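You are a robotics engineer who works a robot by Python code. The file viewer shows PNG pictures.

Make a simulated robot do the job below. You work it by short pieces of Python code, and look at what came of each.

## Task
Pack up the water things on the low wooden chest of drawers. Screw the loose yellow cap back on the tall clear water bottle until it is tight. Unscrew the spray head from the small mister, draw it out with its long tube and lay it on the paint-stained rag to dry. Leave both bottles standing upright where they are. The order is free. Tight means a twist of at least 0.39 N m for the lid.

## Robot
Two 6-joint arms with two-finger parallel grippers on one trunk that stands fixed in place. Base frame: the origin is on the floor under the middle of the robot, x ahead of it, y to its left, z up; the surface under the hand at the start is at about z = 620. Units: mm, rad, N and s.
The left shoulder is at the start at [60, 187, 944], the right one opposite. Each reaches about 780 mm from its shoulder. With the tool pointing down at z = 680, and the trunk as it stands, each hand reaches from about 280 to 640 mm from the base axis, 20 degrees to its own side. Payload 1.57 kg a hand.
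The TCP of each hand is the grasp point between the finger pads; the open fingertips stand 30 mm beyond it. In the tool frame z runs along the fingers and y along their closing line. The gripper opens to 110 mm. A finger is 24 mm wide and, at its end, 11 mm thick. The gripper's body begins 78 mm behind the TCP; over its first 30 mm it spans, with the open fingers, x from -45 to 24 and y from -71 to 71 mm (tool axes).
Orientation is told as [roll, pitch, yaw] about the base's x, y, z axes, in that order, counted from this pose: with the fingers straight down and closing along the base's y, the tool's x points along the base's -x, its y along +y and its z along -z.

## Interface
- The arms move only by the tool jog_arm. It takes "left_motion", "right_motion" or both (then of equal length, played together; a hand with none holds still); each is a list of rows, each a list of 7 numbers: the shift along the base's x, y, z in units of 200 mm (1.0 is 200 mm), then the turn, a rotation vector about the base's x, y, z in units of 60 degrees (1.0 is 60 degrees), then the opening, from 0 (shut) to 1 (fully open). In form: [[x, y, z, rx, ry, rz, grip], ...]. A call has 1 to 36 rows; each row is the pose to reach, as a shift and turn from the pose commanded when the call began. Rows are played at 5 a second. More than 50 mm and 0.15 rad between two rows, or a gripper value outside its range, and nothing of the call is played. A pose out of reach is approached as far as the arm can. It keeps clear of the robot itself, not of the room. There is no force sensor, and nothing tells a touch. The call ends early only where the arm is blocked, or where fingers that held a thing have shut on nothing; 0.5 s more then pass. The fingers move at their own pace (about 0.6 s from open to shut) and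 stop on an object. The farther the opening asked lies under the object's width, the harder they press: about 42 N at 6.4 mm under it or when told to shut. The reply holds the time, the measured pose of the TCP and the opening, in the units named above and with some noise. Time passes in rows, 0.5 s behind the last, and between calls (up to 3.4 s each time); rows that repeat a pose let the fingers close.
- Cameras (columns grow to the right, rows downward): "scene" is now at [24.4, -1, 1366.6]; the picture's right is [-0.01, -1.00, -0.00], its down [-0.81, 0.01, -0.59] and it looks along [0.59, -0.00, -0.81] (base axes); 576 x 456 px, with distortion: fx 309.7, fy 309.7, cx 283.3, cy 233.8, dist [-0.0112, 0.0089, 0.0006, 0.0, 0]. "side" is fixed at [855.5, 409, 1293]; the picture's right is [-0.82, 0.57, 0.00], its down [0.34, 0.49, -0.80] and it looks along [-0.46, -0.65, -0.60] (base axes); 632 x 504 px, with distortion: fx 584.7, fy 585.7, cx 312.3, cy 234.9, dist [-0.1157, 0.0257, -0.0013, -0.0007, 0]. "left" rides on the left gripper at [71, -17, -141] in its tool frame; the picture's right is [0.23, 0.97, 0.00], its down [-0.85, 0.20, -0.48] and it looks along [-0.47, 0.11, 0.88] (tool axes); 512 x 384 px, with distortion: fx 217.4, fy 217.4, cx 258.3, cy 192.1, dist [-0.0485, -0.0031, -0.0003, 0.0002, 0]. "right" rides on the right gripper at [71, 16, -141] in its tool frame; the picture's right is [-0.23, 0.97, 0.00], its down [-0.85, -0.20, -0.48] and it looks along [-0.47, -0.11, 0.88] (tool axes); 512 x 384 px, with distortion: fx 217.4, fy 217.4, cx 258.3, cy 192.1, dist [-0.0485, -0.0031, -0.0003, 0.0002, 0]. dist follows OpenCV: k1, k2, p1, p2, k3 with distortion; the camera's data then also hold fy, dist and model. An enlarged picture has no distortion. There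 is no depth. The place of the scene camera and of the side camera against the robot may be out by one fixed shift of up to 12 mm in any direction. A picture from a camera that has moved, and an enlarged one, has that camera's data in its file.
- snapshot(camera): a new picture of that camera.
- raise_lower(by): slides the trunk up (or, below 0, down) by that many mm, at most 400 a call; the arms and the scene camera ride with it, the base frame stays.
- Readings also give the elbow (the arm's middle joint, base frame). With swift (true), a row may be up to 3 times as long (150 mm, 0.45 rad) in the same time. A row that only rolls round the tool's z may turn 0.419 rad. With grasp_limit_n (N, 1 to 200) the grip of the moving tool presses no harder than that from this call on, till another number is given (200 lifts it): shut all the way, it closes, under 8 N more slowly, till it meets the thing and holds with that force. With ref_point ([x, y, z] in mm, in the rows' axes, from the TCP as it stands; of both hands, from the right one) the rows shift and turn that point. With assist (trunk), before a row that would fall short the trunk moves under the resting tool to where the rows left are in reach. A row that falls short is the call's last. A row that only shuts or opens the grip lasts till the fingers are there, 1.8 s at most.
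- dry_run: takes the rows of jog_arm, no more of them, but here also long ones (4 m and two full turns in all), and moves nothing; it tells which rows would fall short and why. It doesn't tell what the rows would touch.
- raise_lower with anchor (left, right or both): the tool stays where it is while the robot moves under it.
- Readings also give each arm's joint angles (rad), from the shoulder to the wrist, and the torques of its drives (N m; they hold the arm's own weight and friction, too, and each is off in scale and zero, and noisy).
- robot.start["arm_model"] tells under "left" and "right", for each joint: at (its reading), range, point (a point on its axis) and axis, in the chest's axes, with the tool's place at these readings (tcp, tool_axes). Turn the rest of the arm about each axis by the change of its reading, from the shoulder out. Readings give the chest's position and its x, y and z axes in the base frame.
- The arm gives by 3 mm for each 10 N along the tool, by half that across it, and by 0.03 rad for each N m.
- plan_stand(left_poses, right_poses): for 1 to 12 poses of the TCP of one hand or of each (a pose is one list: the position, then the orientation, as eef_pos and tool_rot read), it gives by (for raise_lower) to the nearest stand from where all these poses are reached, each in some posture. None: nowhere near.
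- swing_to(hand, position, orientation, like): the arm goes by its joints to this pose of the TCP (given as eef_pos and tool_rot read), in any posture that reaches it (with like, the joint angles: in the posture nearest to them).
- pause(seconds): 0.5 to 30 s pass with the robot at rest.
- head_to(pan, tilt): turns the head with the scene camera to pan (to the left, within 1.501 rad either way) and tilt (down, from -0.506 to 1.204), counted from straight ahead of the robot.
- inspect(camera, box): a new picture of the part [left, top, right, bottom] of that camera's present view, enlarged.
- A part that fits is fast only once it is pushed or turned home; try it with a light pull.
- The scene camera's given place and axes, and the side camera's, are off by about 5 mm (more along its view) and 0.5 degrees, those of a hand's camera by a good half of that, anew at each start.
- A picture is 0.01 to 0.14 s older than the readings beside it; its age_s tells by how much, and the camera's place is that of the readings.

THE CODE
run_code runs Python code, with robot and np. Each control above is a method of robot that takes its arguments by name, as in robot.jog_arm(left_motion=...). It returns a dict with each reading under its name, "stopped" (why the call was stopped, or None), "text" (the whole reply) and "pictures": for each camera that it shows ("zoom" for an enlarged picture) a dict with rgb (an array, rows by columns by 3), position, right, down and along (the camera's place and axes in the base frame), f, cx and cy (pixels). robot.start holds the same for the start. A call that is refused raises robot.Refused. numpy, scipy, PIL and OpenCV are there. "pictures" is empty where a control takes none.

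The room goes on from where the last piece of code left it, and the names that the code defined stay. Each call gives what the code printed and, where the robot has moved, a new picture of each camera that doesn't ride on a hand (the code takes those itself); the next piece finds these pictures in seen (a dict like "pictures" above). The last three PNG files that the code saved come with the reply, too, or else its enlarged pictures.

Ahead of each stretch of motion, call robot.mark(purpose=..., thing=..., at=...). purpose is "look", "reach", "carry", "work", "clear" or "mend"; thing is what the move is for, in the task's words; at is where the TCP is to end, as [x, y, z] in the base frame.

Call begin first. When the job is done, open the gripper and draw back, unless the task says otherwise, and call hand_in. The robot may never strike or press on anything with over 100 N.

Request:
begin()

```text
The code runs in /workdir/runs/start0.
t: 0.0
left_eef_pos: [457.3, 108.5, 1006.4]
left_tool_rot: [0.0, 0.003, -0.001]
left_width: 109.8
left_joint angles: [-0.195, 0.466, 0.0, 0.974, 0.0, 1.702, 0.195]
left_joint torques: [0.04, -10.21, -0.16, -4.5, 0.05, -0.1, -0.03]
left_elbow: [216.7, 156.8, 1182.3]
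right_eef_pos: [470.1, -235.9, 1012.1]
right_tool_rot: [0.001, 0.002, 0.001]
right_width: 110.0
right_joint angles: [0.117, 0.511, 0.0, 0.873, 0.0, 1.758, -0.117]
right_joint torques: [-0.06, -9.64, -0.3, -4.45, -0.01, -0.01, 0.04]
right_elbow: [226.7, -207.2, 1177.8]
trunk travel left (down, up): [-472.0, 518.0]
chest position: [0.9, 0.7, 944.2]
chest axes: [[1.0, 0.0, -0.0015], [0.0, 1.0, 0.0003], [0.0015, -0.0003, 1.0]]
head pan, tilt: [-0.007, 0.942]
at 0 s; pictures: scene, side
```

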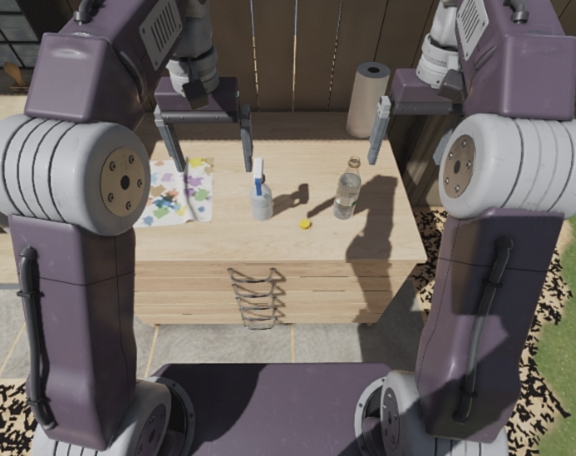

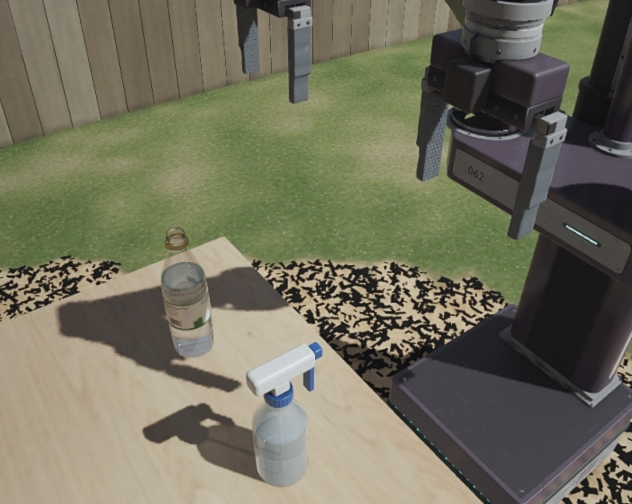

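```python
import json
print(robot.start.keys())
print(robot.start['arm_model'])
for k,v in robot.start['pictures'].items():
    print(k,{a:b for a,b in v.items() if a!='rgb'})
from PIL import Image
def save(p,name):
    Image.fromarray(np.asarray(p['rgb']).astype(np.uint8)).save(name)
r=robot.inspect(camera='scene',box=[230,140,380,250]); z1=r['pictures']['zoom']; save(z1,'a.png'); print({a:b for a,b in z1.items() if a!='rgb'}, z1['rgb'].shape)
r=robot.inspect(camera='side',box=[220,330,350,500]); z2=r['pictures']['zoom']; save(z2,'b.png'); print({a:b for a,b in z2.items() if a!='rgb'}, z2['rgb'].shape)
r=robot.inspect(camera='side',box=[130,215,250,370]); z3=r['pictures']['zoom']; save(z3,'c.png'); print({a:b for a,b in z3.items() if a!='rgb'}, z3['rgb'].shape)
```

```text
dict_keys(['stopped', 'text', 't', 'left_eef_pos', 'left_tool_rot', 'left_width', 'left_joint angles', 'left_joint torques', 'left_elbow', 'right_eef_pos', 'right_tool_rot', 'right_width', 'right_joint angles', 'right_joint torques', 'right_elbow', 'trunk travel left (down, up)', 'chest position', 'chest axes', 'head pan, tilt', 'pictures', 'arm_model'])
{'left': {'at': [-0.19565, 0.46548, 0.0, 0.97372, -0.00017, 1.70187, 0.19565], 'range': [[-2.25147, 2.25147], [-0.31416, 2.70526], [0.0, 0.0], [0.03491, 2.56563], [-2.86234, 2.86234], [-0.95993, 2.00713], [-3.00197, 3.00197]], 'point': [[58.7, 187.7, -99.6], [58.6, 187.7, 0.4], [96.2, 180.2, 77.0], [213.2, 157.1, 240.9], [287.1, 142.4, 284.7], [453.2, 109.5, 307.4], [453.4, 109.5, 237.4]], 'axis': [[-0.0015, 0.0003, 1.0], [0.1944, 0.9809, 0.0], [0.0, 0.0, 0.0], [0.1944, 0.9809, 0.0], [-0.9722, 0.1926, -0.1328], [0.1943, 0.9809, 0.0001], [-0.0021, 0.0003, 1.0]], 'slides': [False, False, False, False, False, False, False], 'tcp': [453.7, 109.4, 64.4],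 'tool_axes': [[-1.0, 0.0, -0.0021], [0.0, 1.0, -0.0003], [0.0021, -0.0003, -1.0]]}, 'right': {'at': [0.11641, 0.51173, 0.0, 0.87179, 0.0, 1.75755, -0.11641], 'range': [[-2.25147, 2.25147], [-0.31416, 2.70526], [0.0, 0.0], [0.03491, 2.56563], [-2.86234, 2.86234], [-0.95993, 2.00713], [-3.00197, 3.00197]], 'point': [[58.7, -187.1, -99.5], [58.6, -187.0, 0.5], [100.1, -191.9, 75.3], [226.1, -206.6, 233.5], [298.3, -215.0, 281.4], [465.0, -234.5, 313.4], [465.2, -234.5, 243.4]], 'axis': [[0.0015, -0.0003, -1.0], [0.1161, 0.9932, -0.0002], [0.0, 0.0, 0.0], [0.1161, 0.9932, -0.0002], [0.9756, -0.114, 0.1877], [0.1161, 0.9932, -0.0002], [0.002, -0.0004, -1.0]], 'slides': [False, False, False, False, False, False, False], 'tcp': [465.5, -234.6, 70.4], 'tool_axes': [[-1.0, 0.0, -0.002], [0.0, 1.0, -0.0004], [0.002, -0.0004, -1.0]]}}
scene {'position': array([ 2.4400e+01, -1.0000e+00,  1.3666e+03]), 'right': array([-7.e-03, -1.e+00, -3.e-04]), 'down': array([-0.8095,  0.0059, -0.5871]), 'along': array([ 0.5871, -0.0038, -0.8095]), 'f': 309.7, 'cx': 283.3, 'cy': 233.8, 'fy': 309.7, 'dist': array([-0.0112,  0.0089,  0.0006,  0.    ,  0.    ]), 'model': 'radial', 'age_s': 0.04}
right {'position': array([ 399.9, -218.2, 1151.8]), 'right': array([0.2275, 0.9737, 0.0014]), 'down': array([ 0.8559, -0.2006,  0.4767]), 'along': array([ 0.4645, -0.1072, -0.8791]), 'f': 217.4, 'cx': 258.3, 'cy': 192.1, 'fy': 217.4, 'dist': array([-0.0485, -0.0031, -0.0003,  0.0002,  0.    ]), 'model': 'radial', 'age_s': 0.035}
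left {'position': array([ 386.1,   91.1, 1147.8]), 'right': array([-0.227 ,  0.9738,  0.0012]), 'down': array([0.856 , 0.1989, 0.4773]), 'along': array([ 0.4646,  0.1094, -0.8788]), 'f': 217.4, 'cx': 258.3, 'cy': 192.1, 'fy': 217.4, 'dist': array([-0.0485, -0.0031, -0.0003,  0.0002,  0.    ]), 'model': 'radial', 'age_s': 0.02}
side {'position': array([ 855.5,  409. , 1293. ]), 'right': array([-0.8182,  0.5749,  0.    ]), 'down': array([ 0.345,  0.491, -0.8  ]), 'along': array([-0.4599, -0.6546, -0.6001]), 'f': 584.7, 'cx': 312.3, 'cy': 234.9, 'fy': 585.7, 'dist': array([-0.1157,  0.0257, -0.0013, -0.0007,  0.    ]), 'model': 'radial', 'age_s': 0.044}
{'position': array([ 2.4400e+01, -1.0000e+00,  1.3666e+03]), 'right': array([-7.e-03, -1.e+00, -3.e-04]), 'down': array([-0.8095,  0.0059, -0.5871]), 'along': array([ 0.5871, -0.0038, -0.8095]), 'f': 1187.6, 'cx': 204.5, 'cy': 376.4, 'age_s': 0.04} (454, 576, 3)
{'position': array([ 855.5,  409. , 1293. ]), 'right': array([-0.8182,  0.5749,  0.    ]), 'down': array([ 0.345,  0.491, -0.8  ]), 'along': array([-0.4599, -0.6546, -0.6001]), 'f': 1665.9, 'cx': 395.7, 'cy': -271.7, 'age_s': 0.044} (504, 632, 3)
{'position': array([ 855.5,  409. , 1293. ]), 'right': array([-0.8182,  0.5749,  0.    ]), 'down': array([ 0.345,  0.491, -0.8  ]), 'along': array([-0.4599, -0.6546, -0.6001]), 'f': 1872.8, 'cx': 712.9, 'cy': 64.0, 'age_s': 0.044} (504, 632, 3)
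at 0 s; pictures: a.png, b.png, c.png
```

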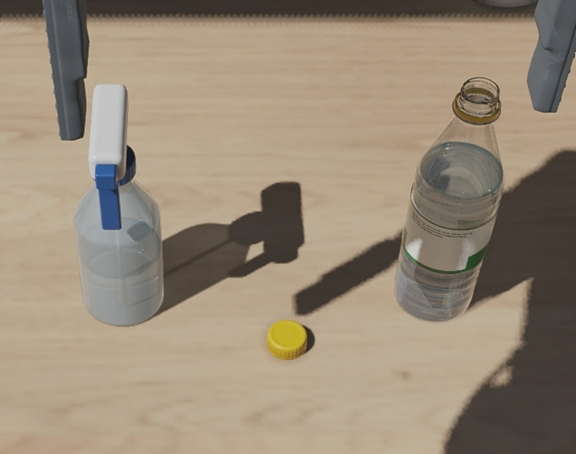

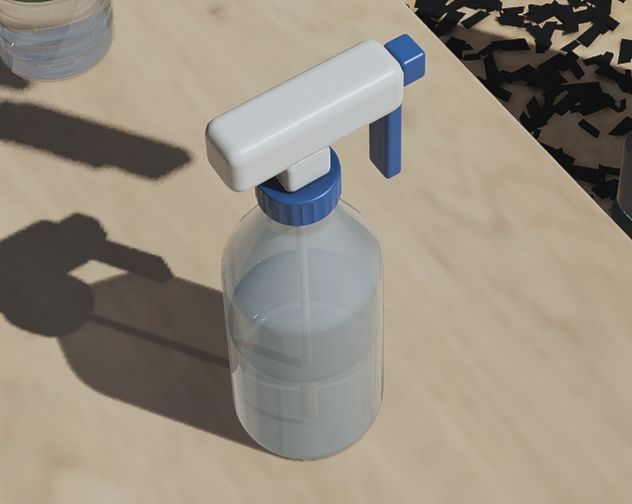

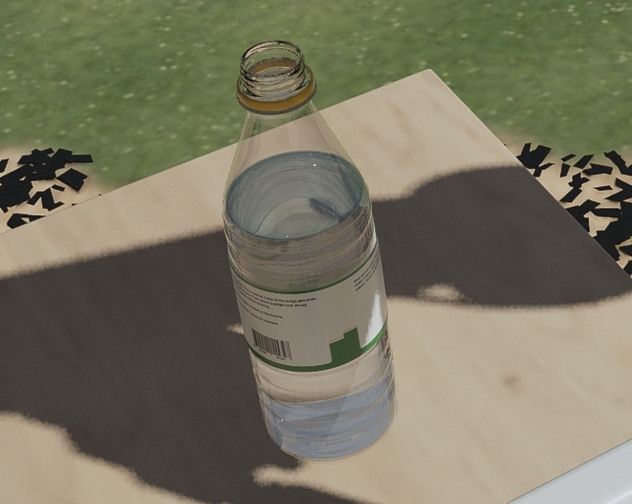

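```python
import cv2
def big(p,name,s=2):
    im=Image.fromarray(np.asarray(p['rgb']).astype(np.uint8)); im=im.resize((im.width*s,im.height*s),Image.LANCZOS); im.save(name)
L0=robot.snapshot(camera='left')['pictures']['left']; R0=robot.snapshot(camera='right')['pictures']['right']
S0=robot.snapshot(camera='scene')['pictures']['scene']
big(L0,'a.png');big(R0,'b.png');big(S0,'c.png')
```

```text
at 0 s; pictures: a.png, b.png, c.png
```

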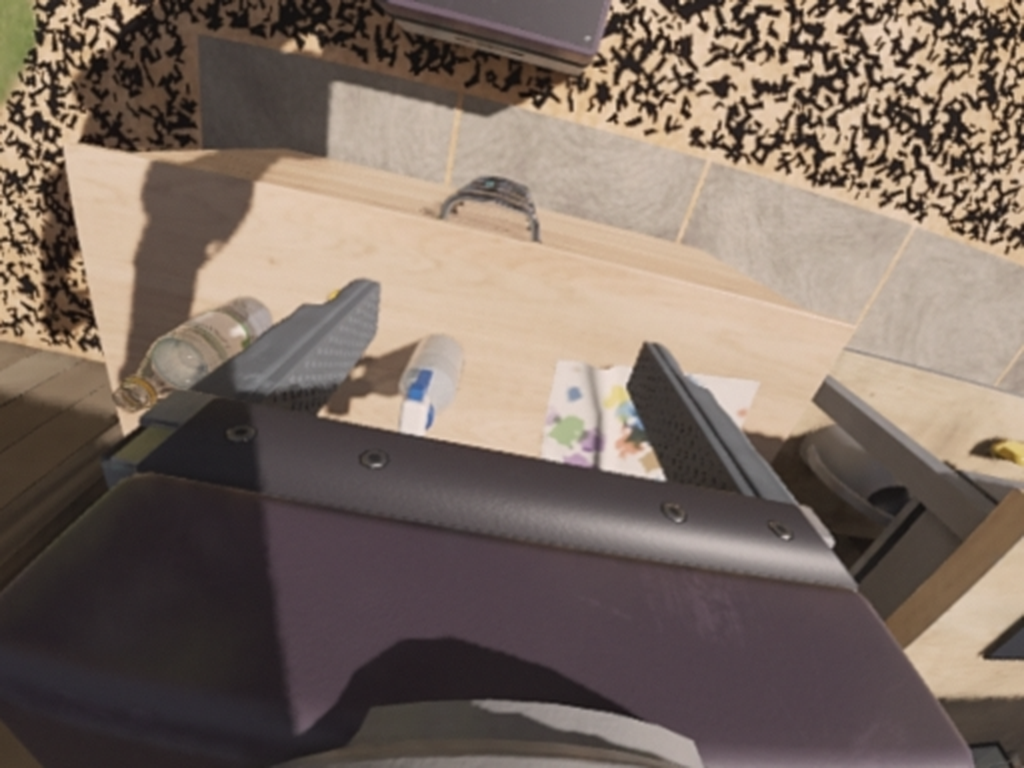

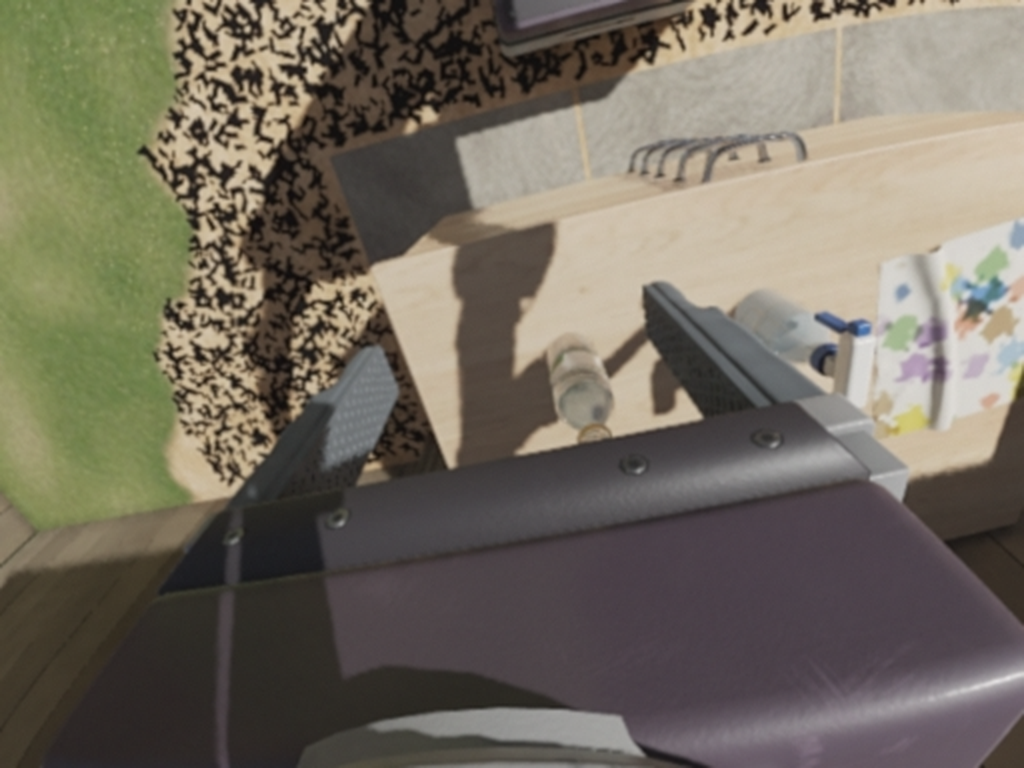

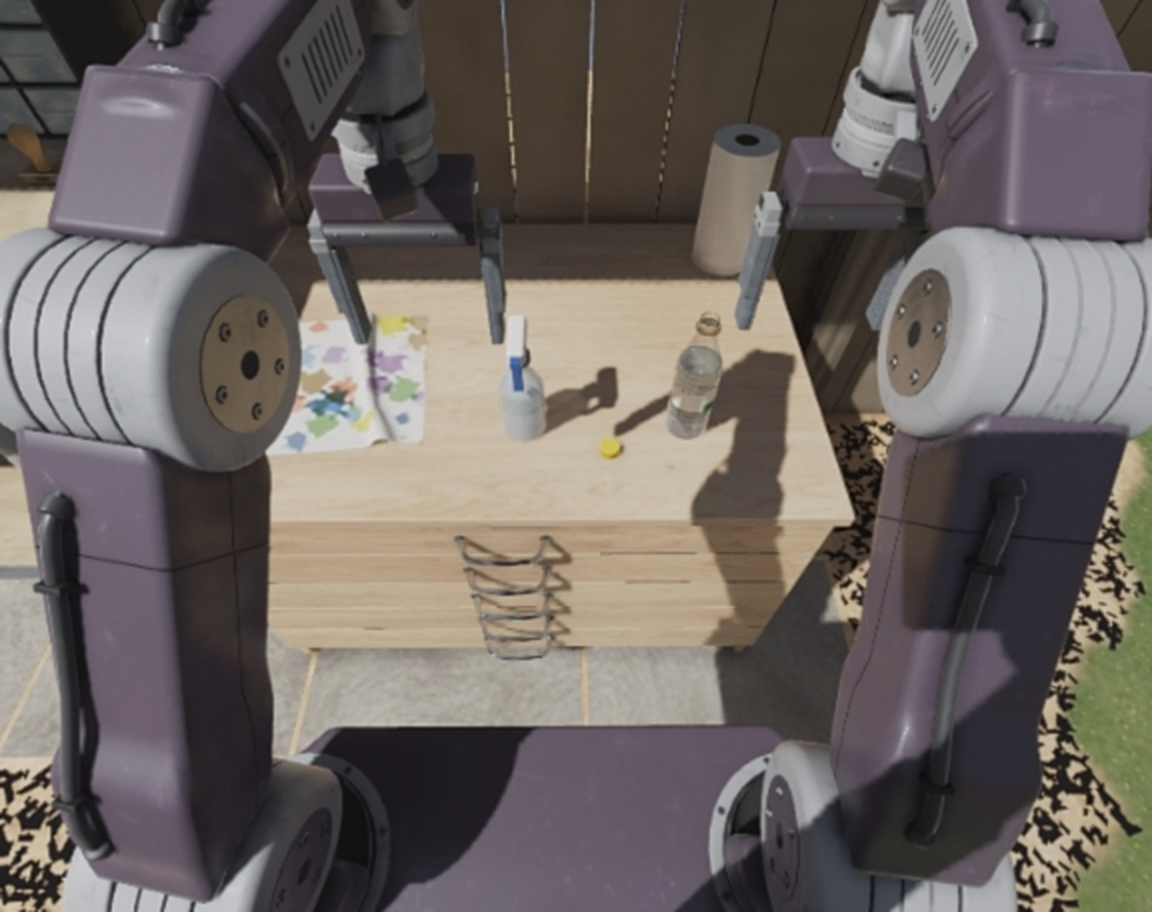

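```python
def ray(p,u,v):
    fx=p['f']; fy=p.get('fy',fx)
    if 'dist' in p and p['dist'] is not None:
        K=np.array([[fx,0,p['cx']],[0,fy,p['cy']],[0,0,1]])
        x,y=cv2.undistortPoints(np.array([[[u,v]]],float),K,np.array(p['dist'],float))[0,0]
    else:
        x=(u-p['cx'])/fx;y=(v-p['cy'])/fy
    d=x*np.array(p['right'])+y*np.array(p['down'])+np.array(p['along'])
    return np.array(p['position'],float),d/np.linalg.norm(d)
def onz(p,u,v,z):
    o,d=ray(p,u,v); return o+d*(z-o[2])/d[2]
def tri(*obs):
    A=np.zeros((3,3));b=np.zeros(3);rs=[ray(*o) for o in obs]
    for o,d in rs:
        M=np.eye(3)-np.outer(d,d);A+=M;b+=M@o
    X=np.linalg.solve(A,b)
    return X.round(1),[round(float(np.linalg.norm(np.cross(X-o,d))),1) for o,d in rs]
def proj(p,X):
    X=np.atleast_2d(np.array(X,float))-np.array(p['position'])
    x=X@np.array(p['right']);y=X@np.array(p['down']);z=X@np.array(p['along'])
    x=x/z;y=y/z
    if 'dist' in p and p['dist'] is not None:
        k1,k2,p1,p2,k3=p['dist'];r2=x*x+y*y;s=1+k1*r2+k2*r2*r2+k3*r2**3
        x,y=x*s+2*p1*x*y+p2*(r2+2*x*x),y*s+p1*(r2+2*y*y)+2*p2*x*y
    return np.stack([p['f']*x+p['cx'],p.get('fy',p['f'])*y+p['cy']],1)
def insp(cam,box,name=None,s=1):
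    p=robot.inspect(camera=cam,box=box)['pictures']['zoom']
    if name: big(p,name,s)
    return p
np.set_printoptions(suppress=True,precision=3)
print('mouth',tri((z1,481,89),(z3,272.5,56)))
print('nozzle',tri((z1,106,178),(z2,415,50)))
print('cap',onz(z1,287,335,632))
print('bottle base',tri((z1,434,293),(z3,333,418)))
print('mister base',tri((z1,124,296),(z2,309,405)))
zA=insp('scene',[230,150,296,225],'a.png',2)
zB=insp('side',[240,335,335,415],'b.png',2)
zC=insp('right',[360,130,460,215],'c.png',2)
```

```text
mouth (array([ 649.2, -192.9,  835.9]), [3.1, 3.1])
nozzle (array([595.5,  57.4, 807.7]), [3.8, 3.8])
cap [596.802 -69.403 632.   ]
bottle base (array([ 650.3, -194.8,  620.9]), [2.5, 2.5])
mister base (array([651.9,  58.1, 617.5]), [3.4, 3.4])
at 0 s; pictures: a.png, b.png, c.png
```

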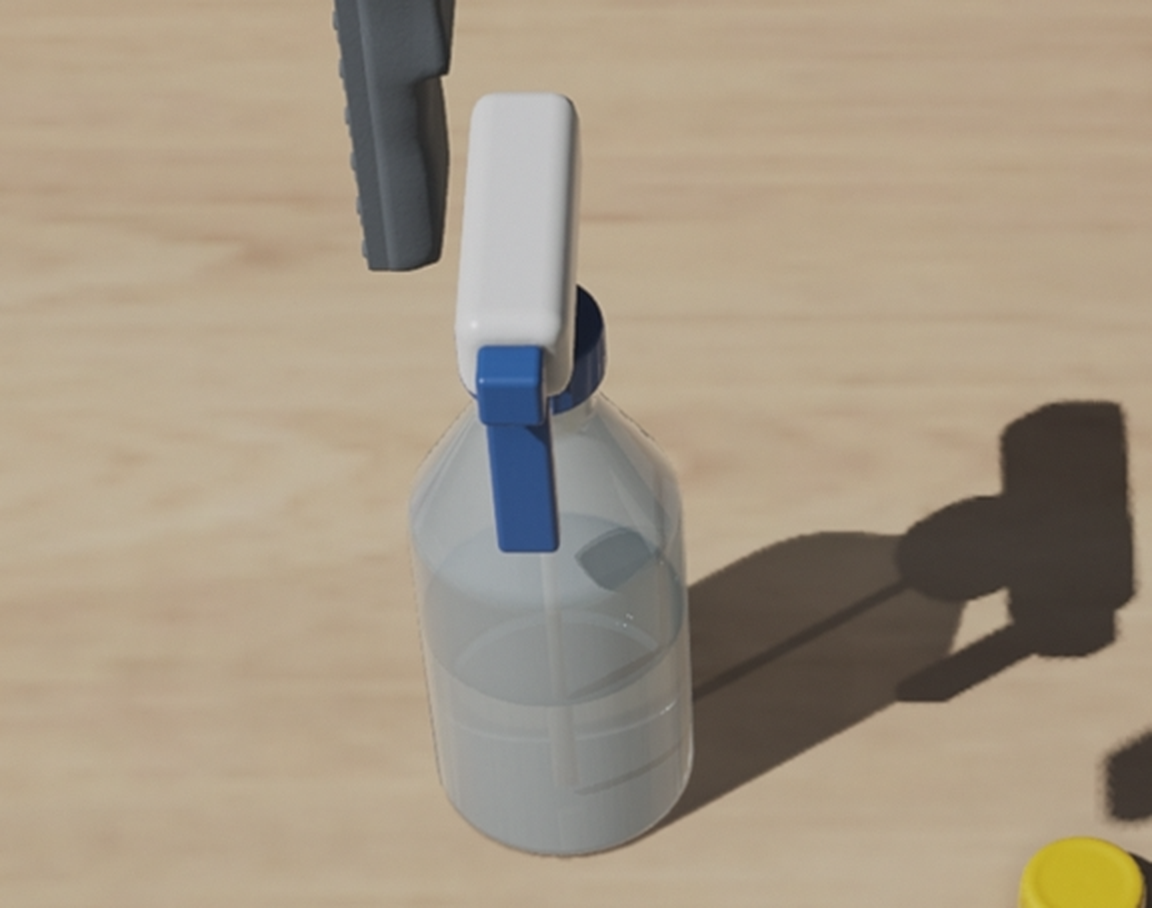

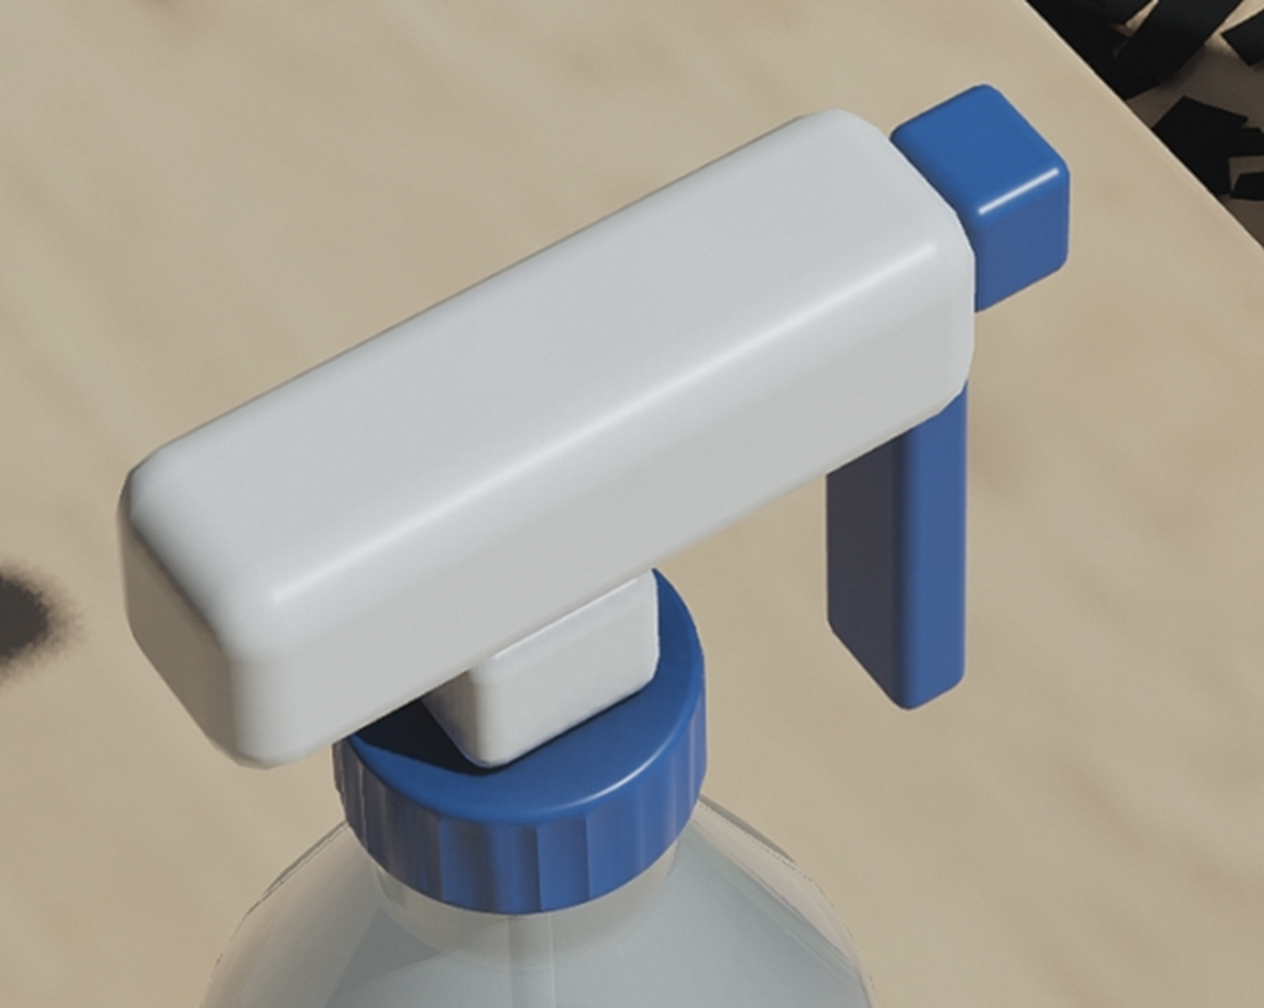

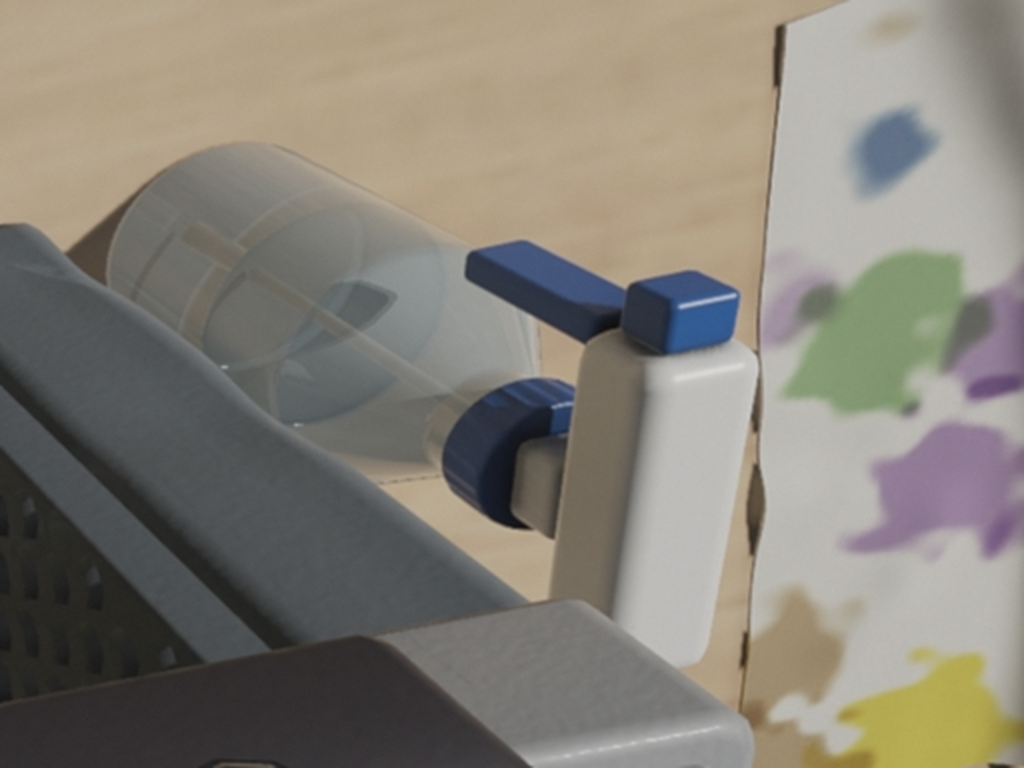

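```python
zD=insp('left',[170,155,255,219],'a.png',2)
zE=insp('left',[45,130,185,215],'b.png',2)
zF=insp('right',[250,135,370,225],'c.png',2)
```

```text
at 0 s; pictures: a.png, b.png, c.png
```

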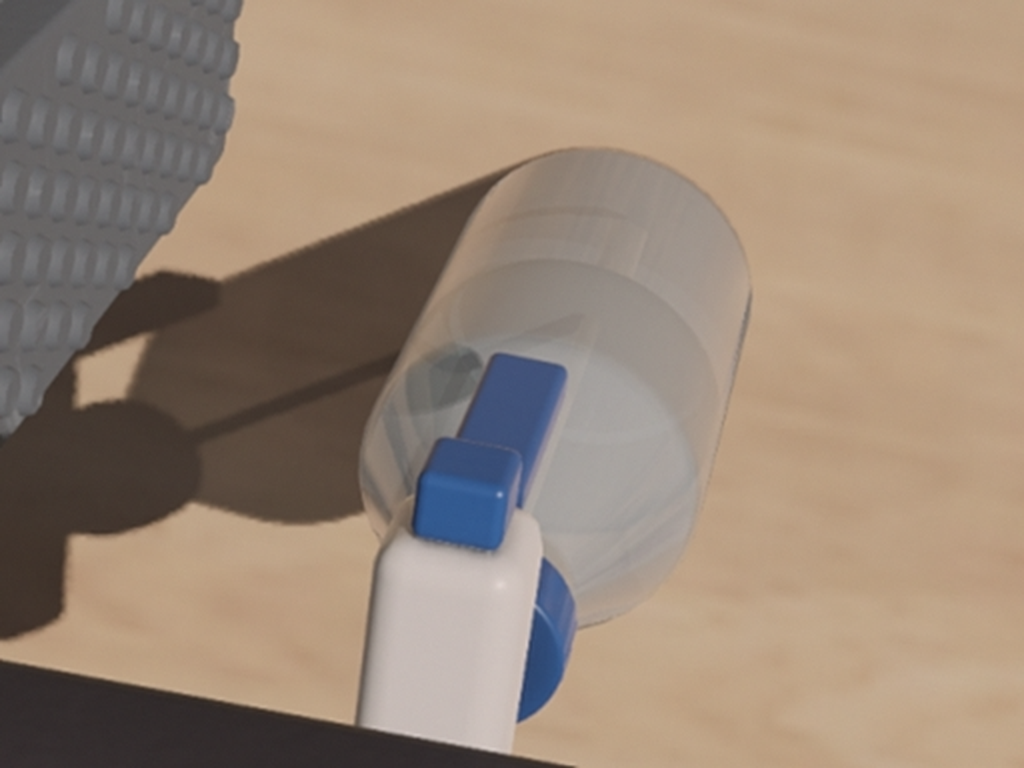

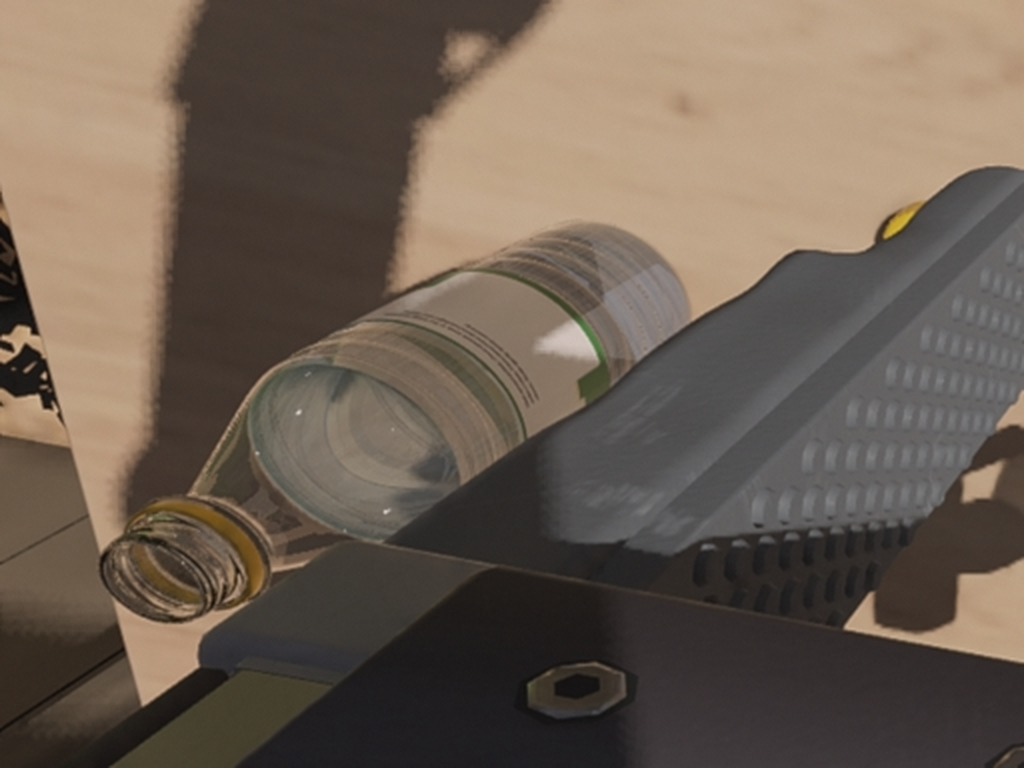

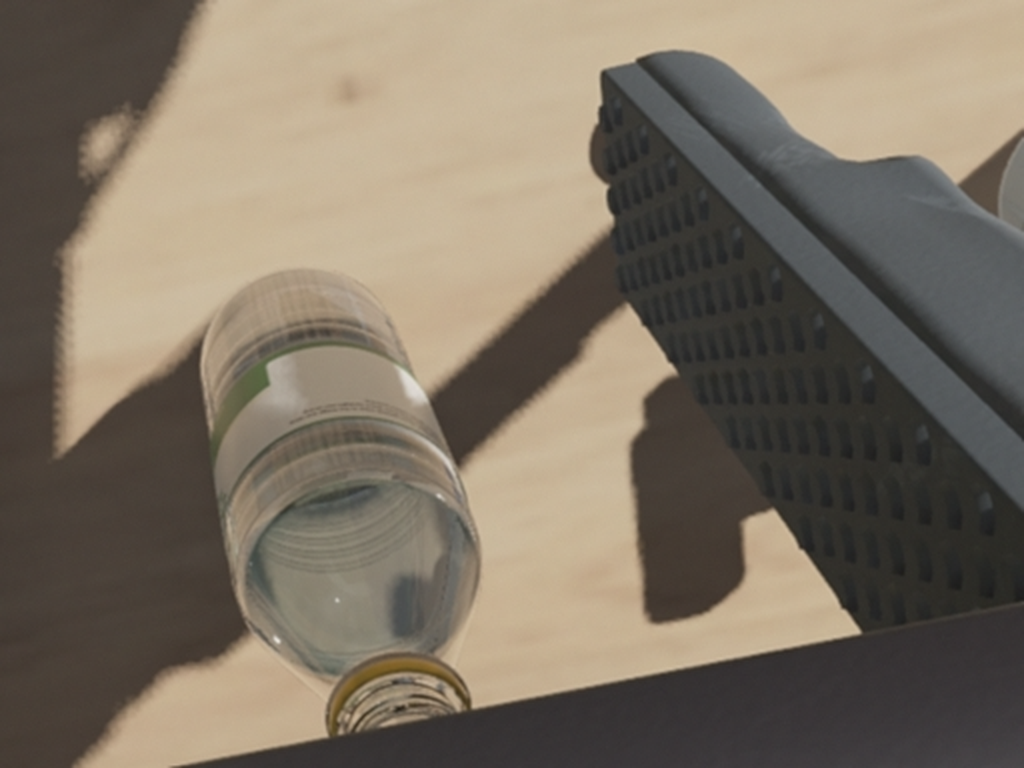

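```python
zG=insp('scene',[285,148,400,239],'a.png',2)
zH=insp('side',[135,200,240,284],'b.png',2)
zI=insp('scene',[120,140,235,231],'c.png',2)
```

```text
at 0 s; pictures: a.png, b.png, c.png
```

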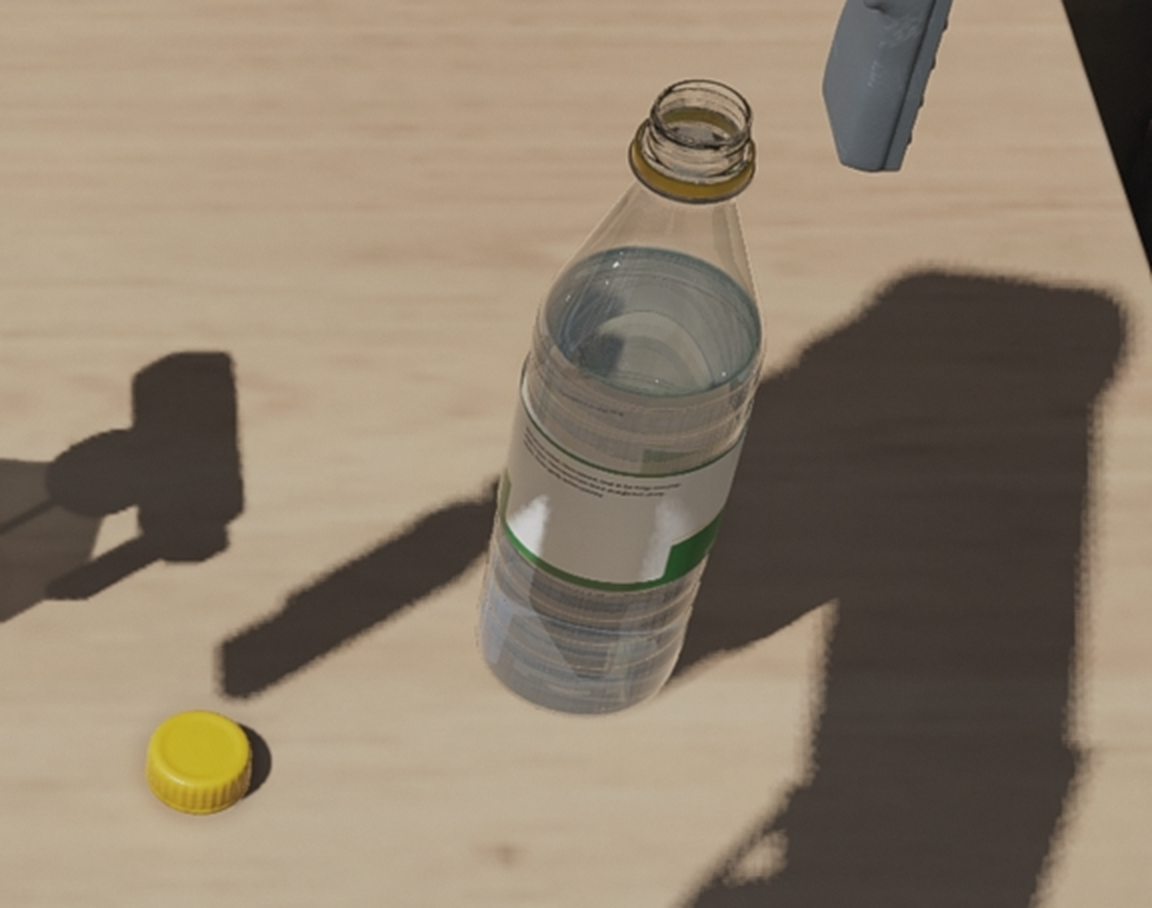

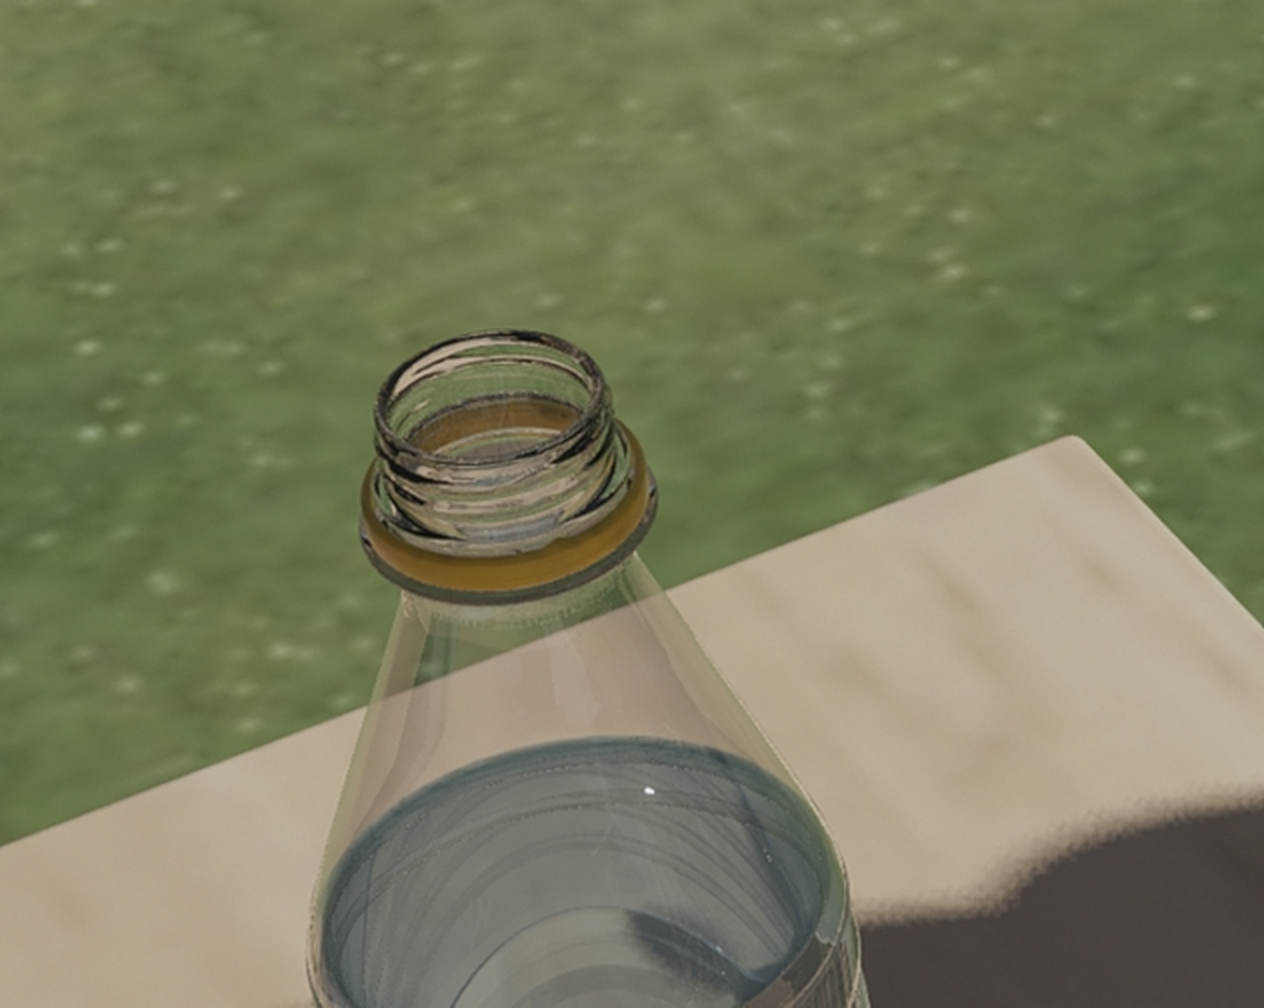

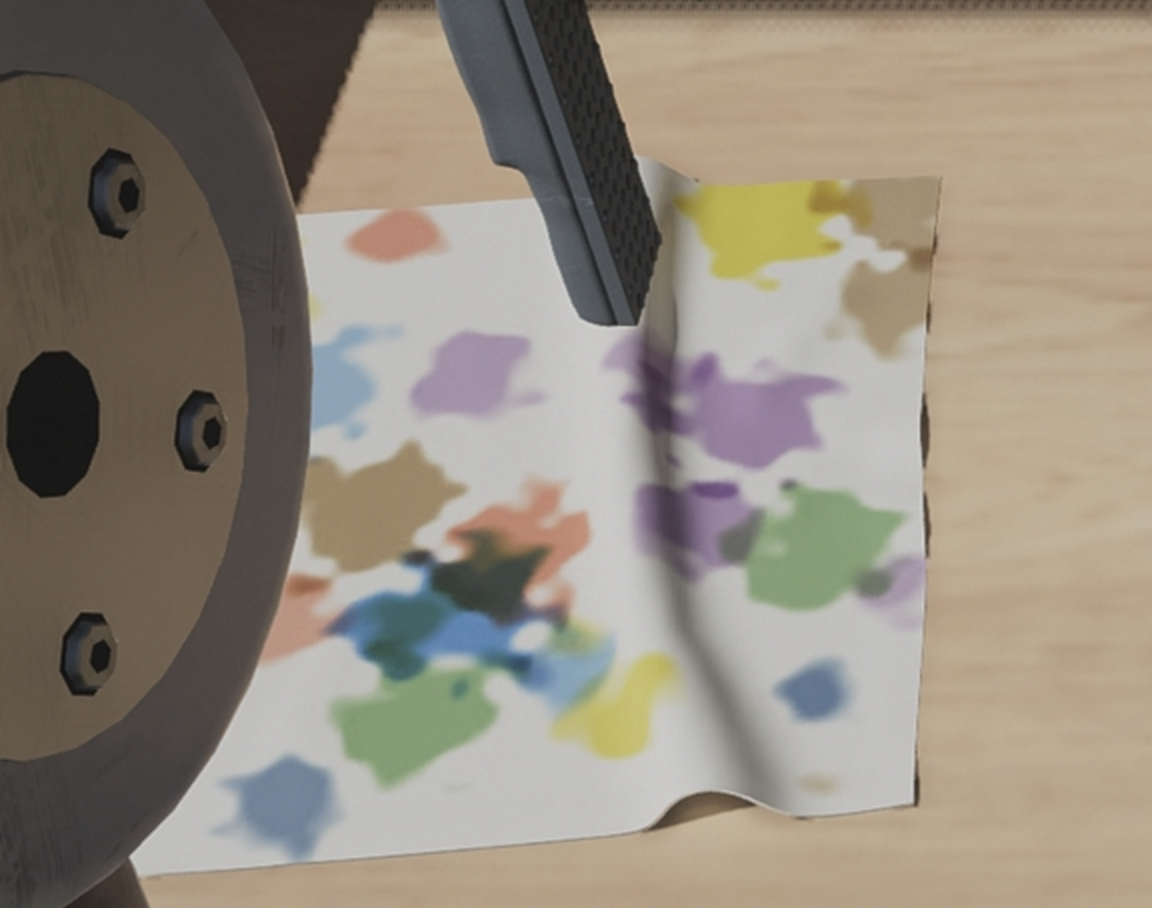

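```python
zJ=insp('side',[400,130,560,250],'a.png',2)
zK=insp('side',[220,30,325,114],'b.png',2)
zL=insp('scene',[335,195,431,271],'c.png',2)
```

```text
at 0 s; pictures: a.png, b.png, c.png
```

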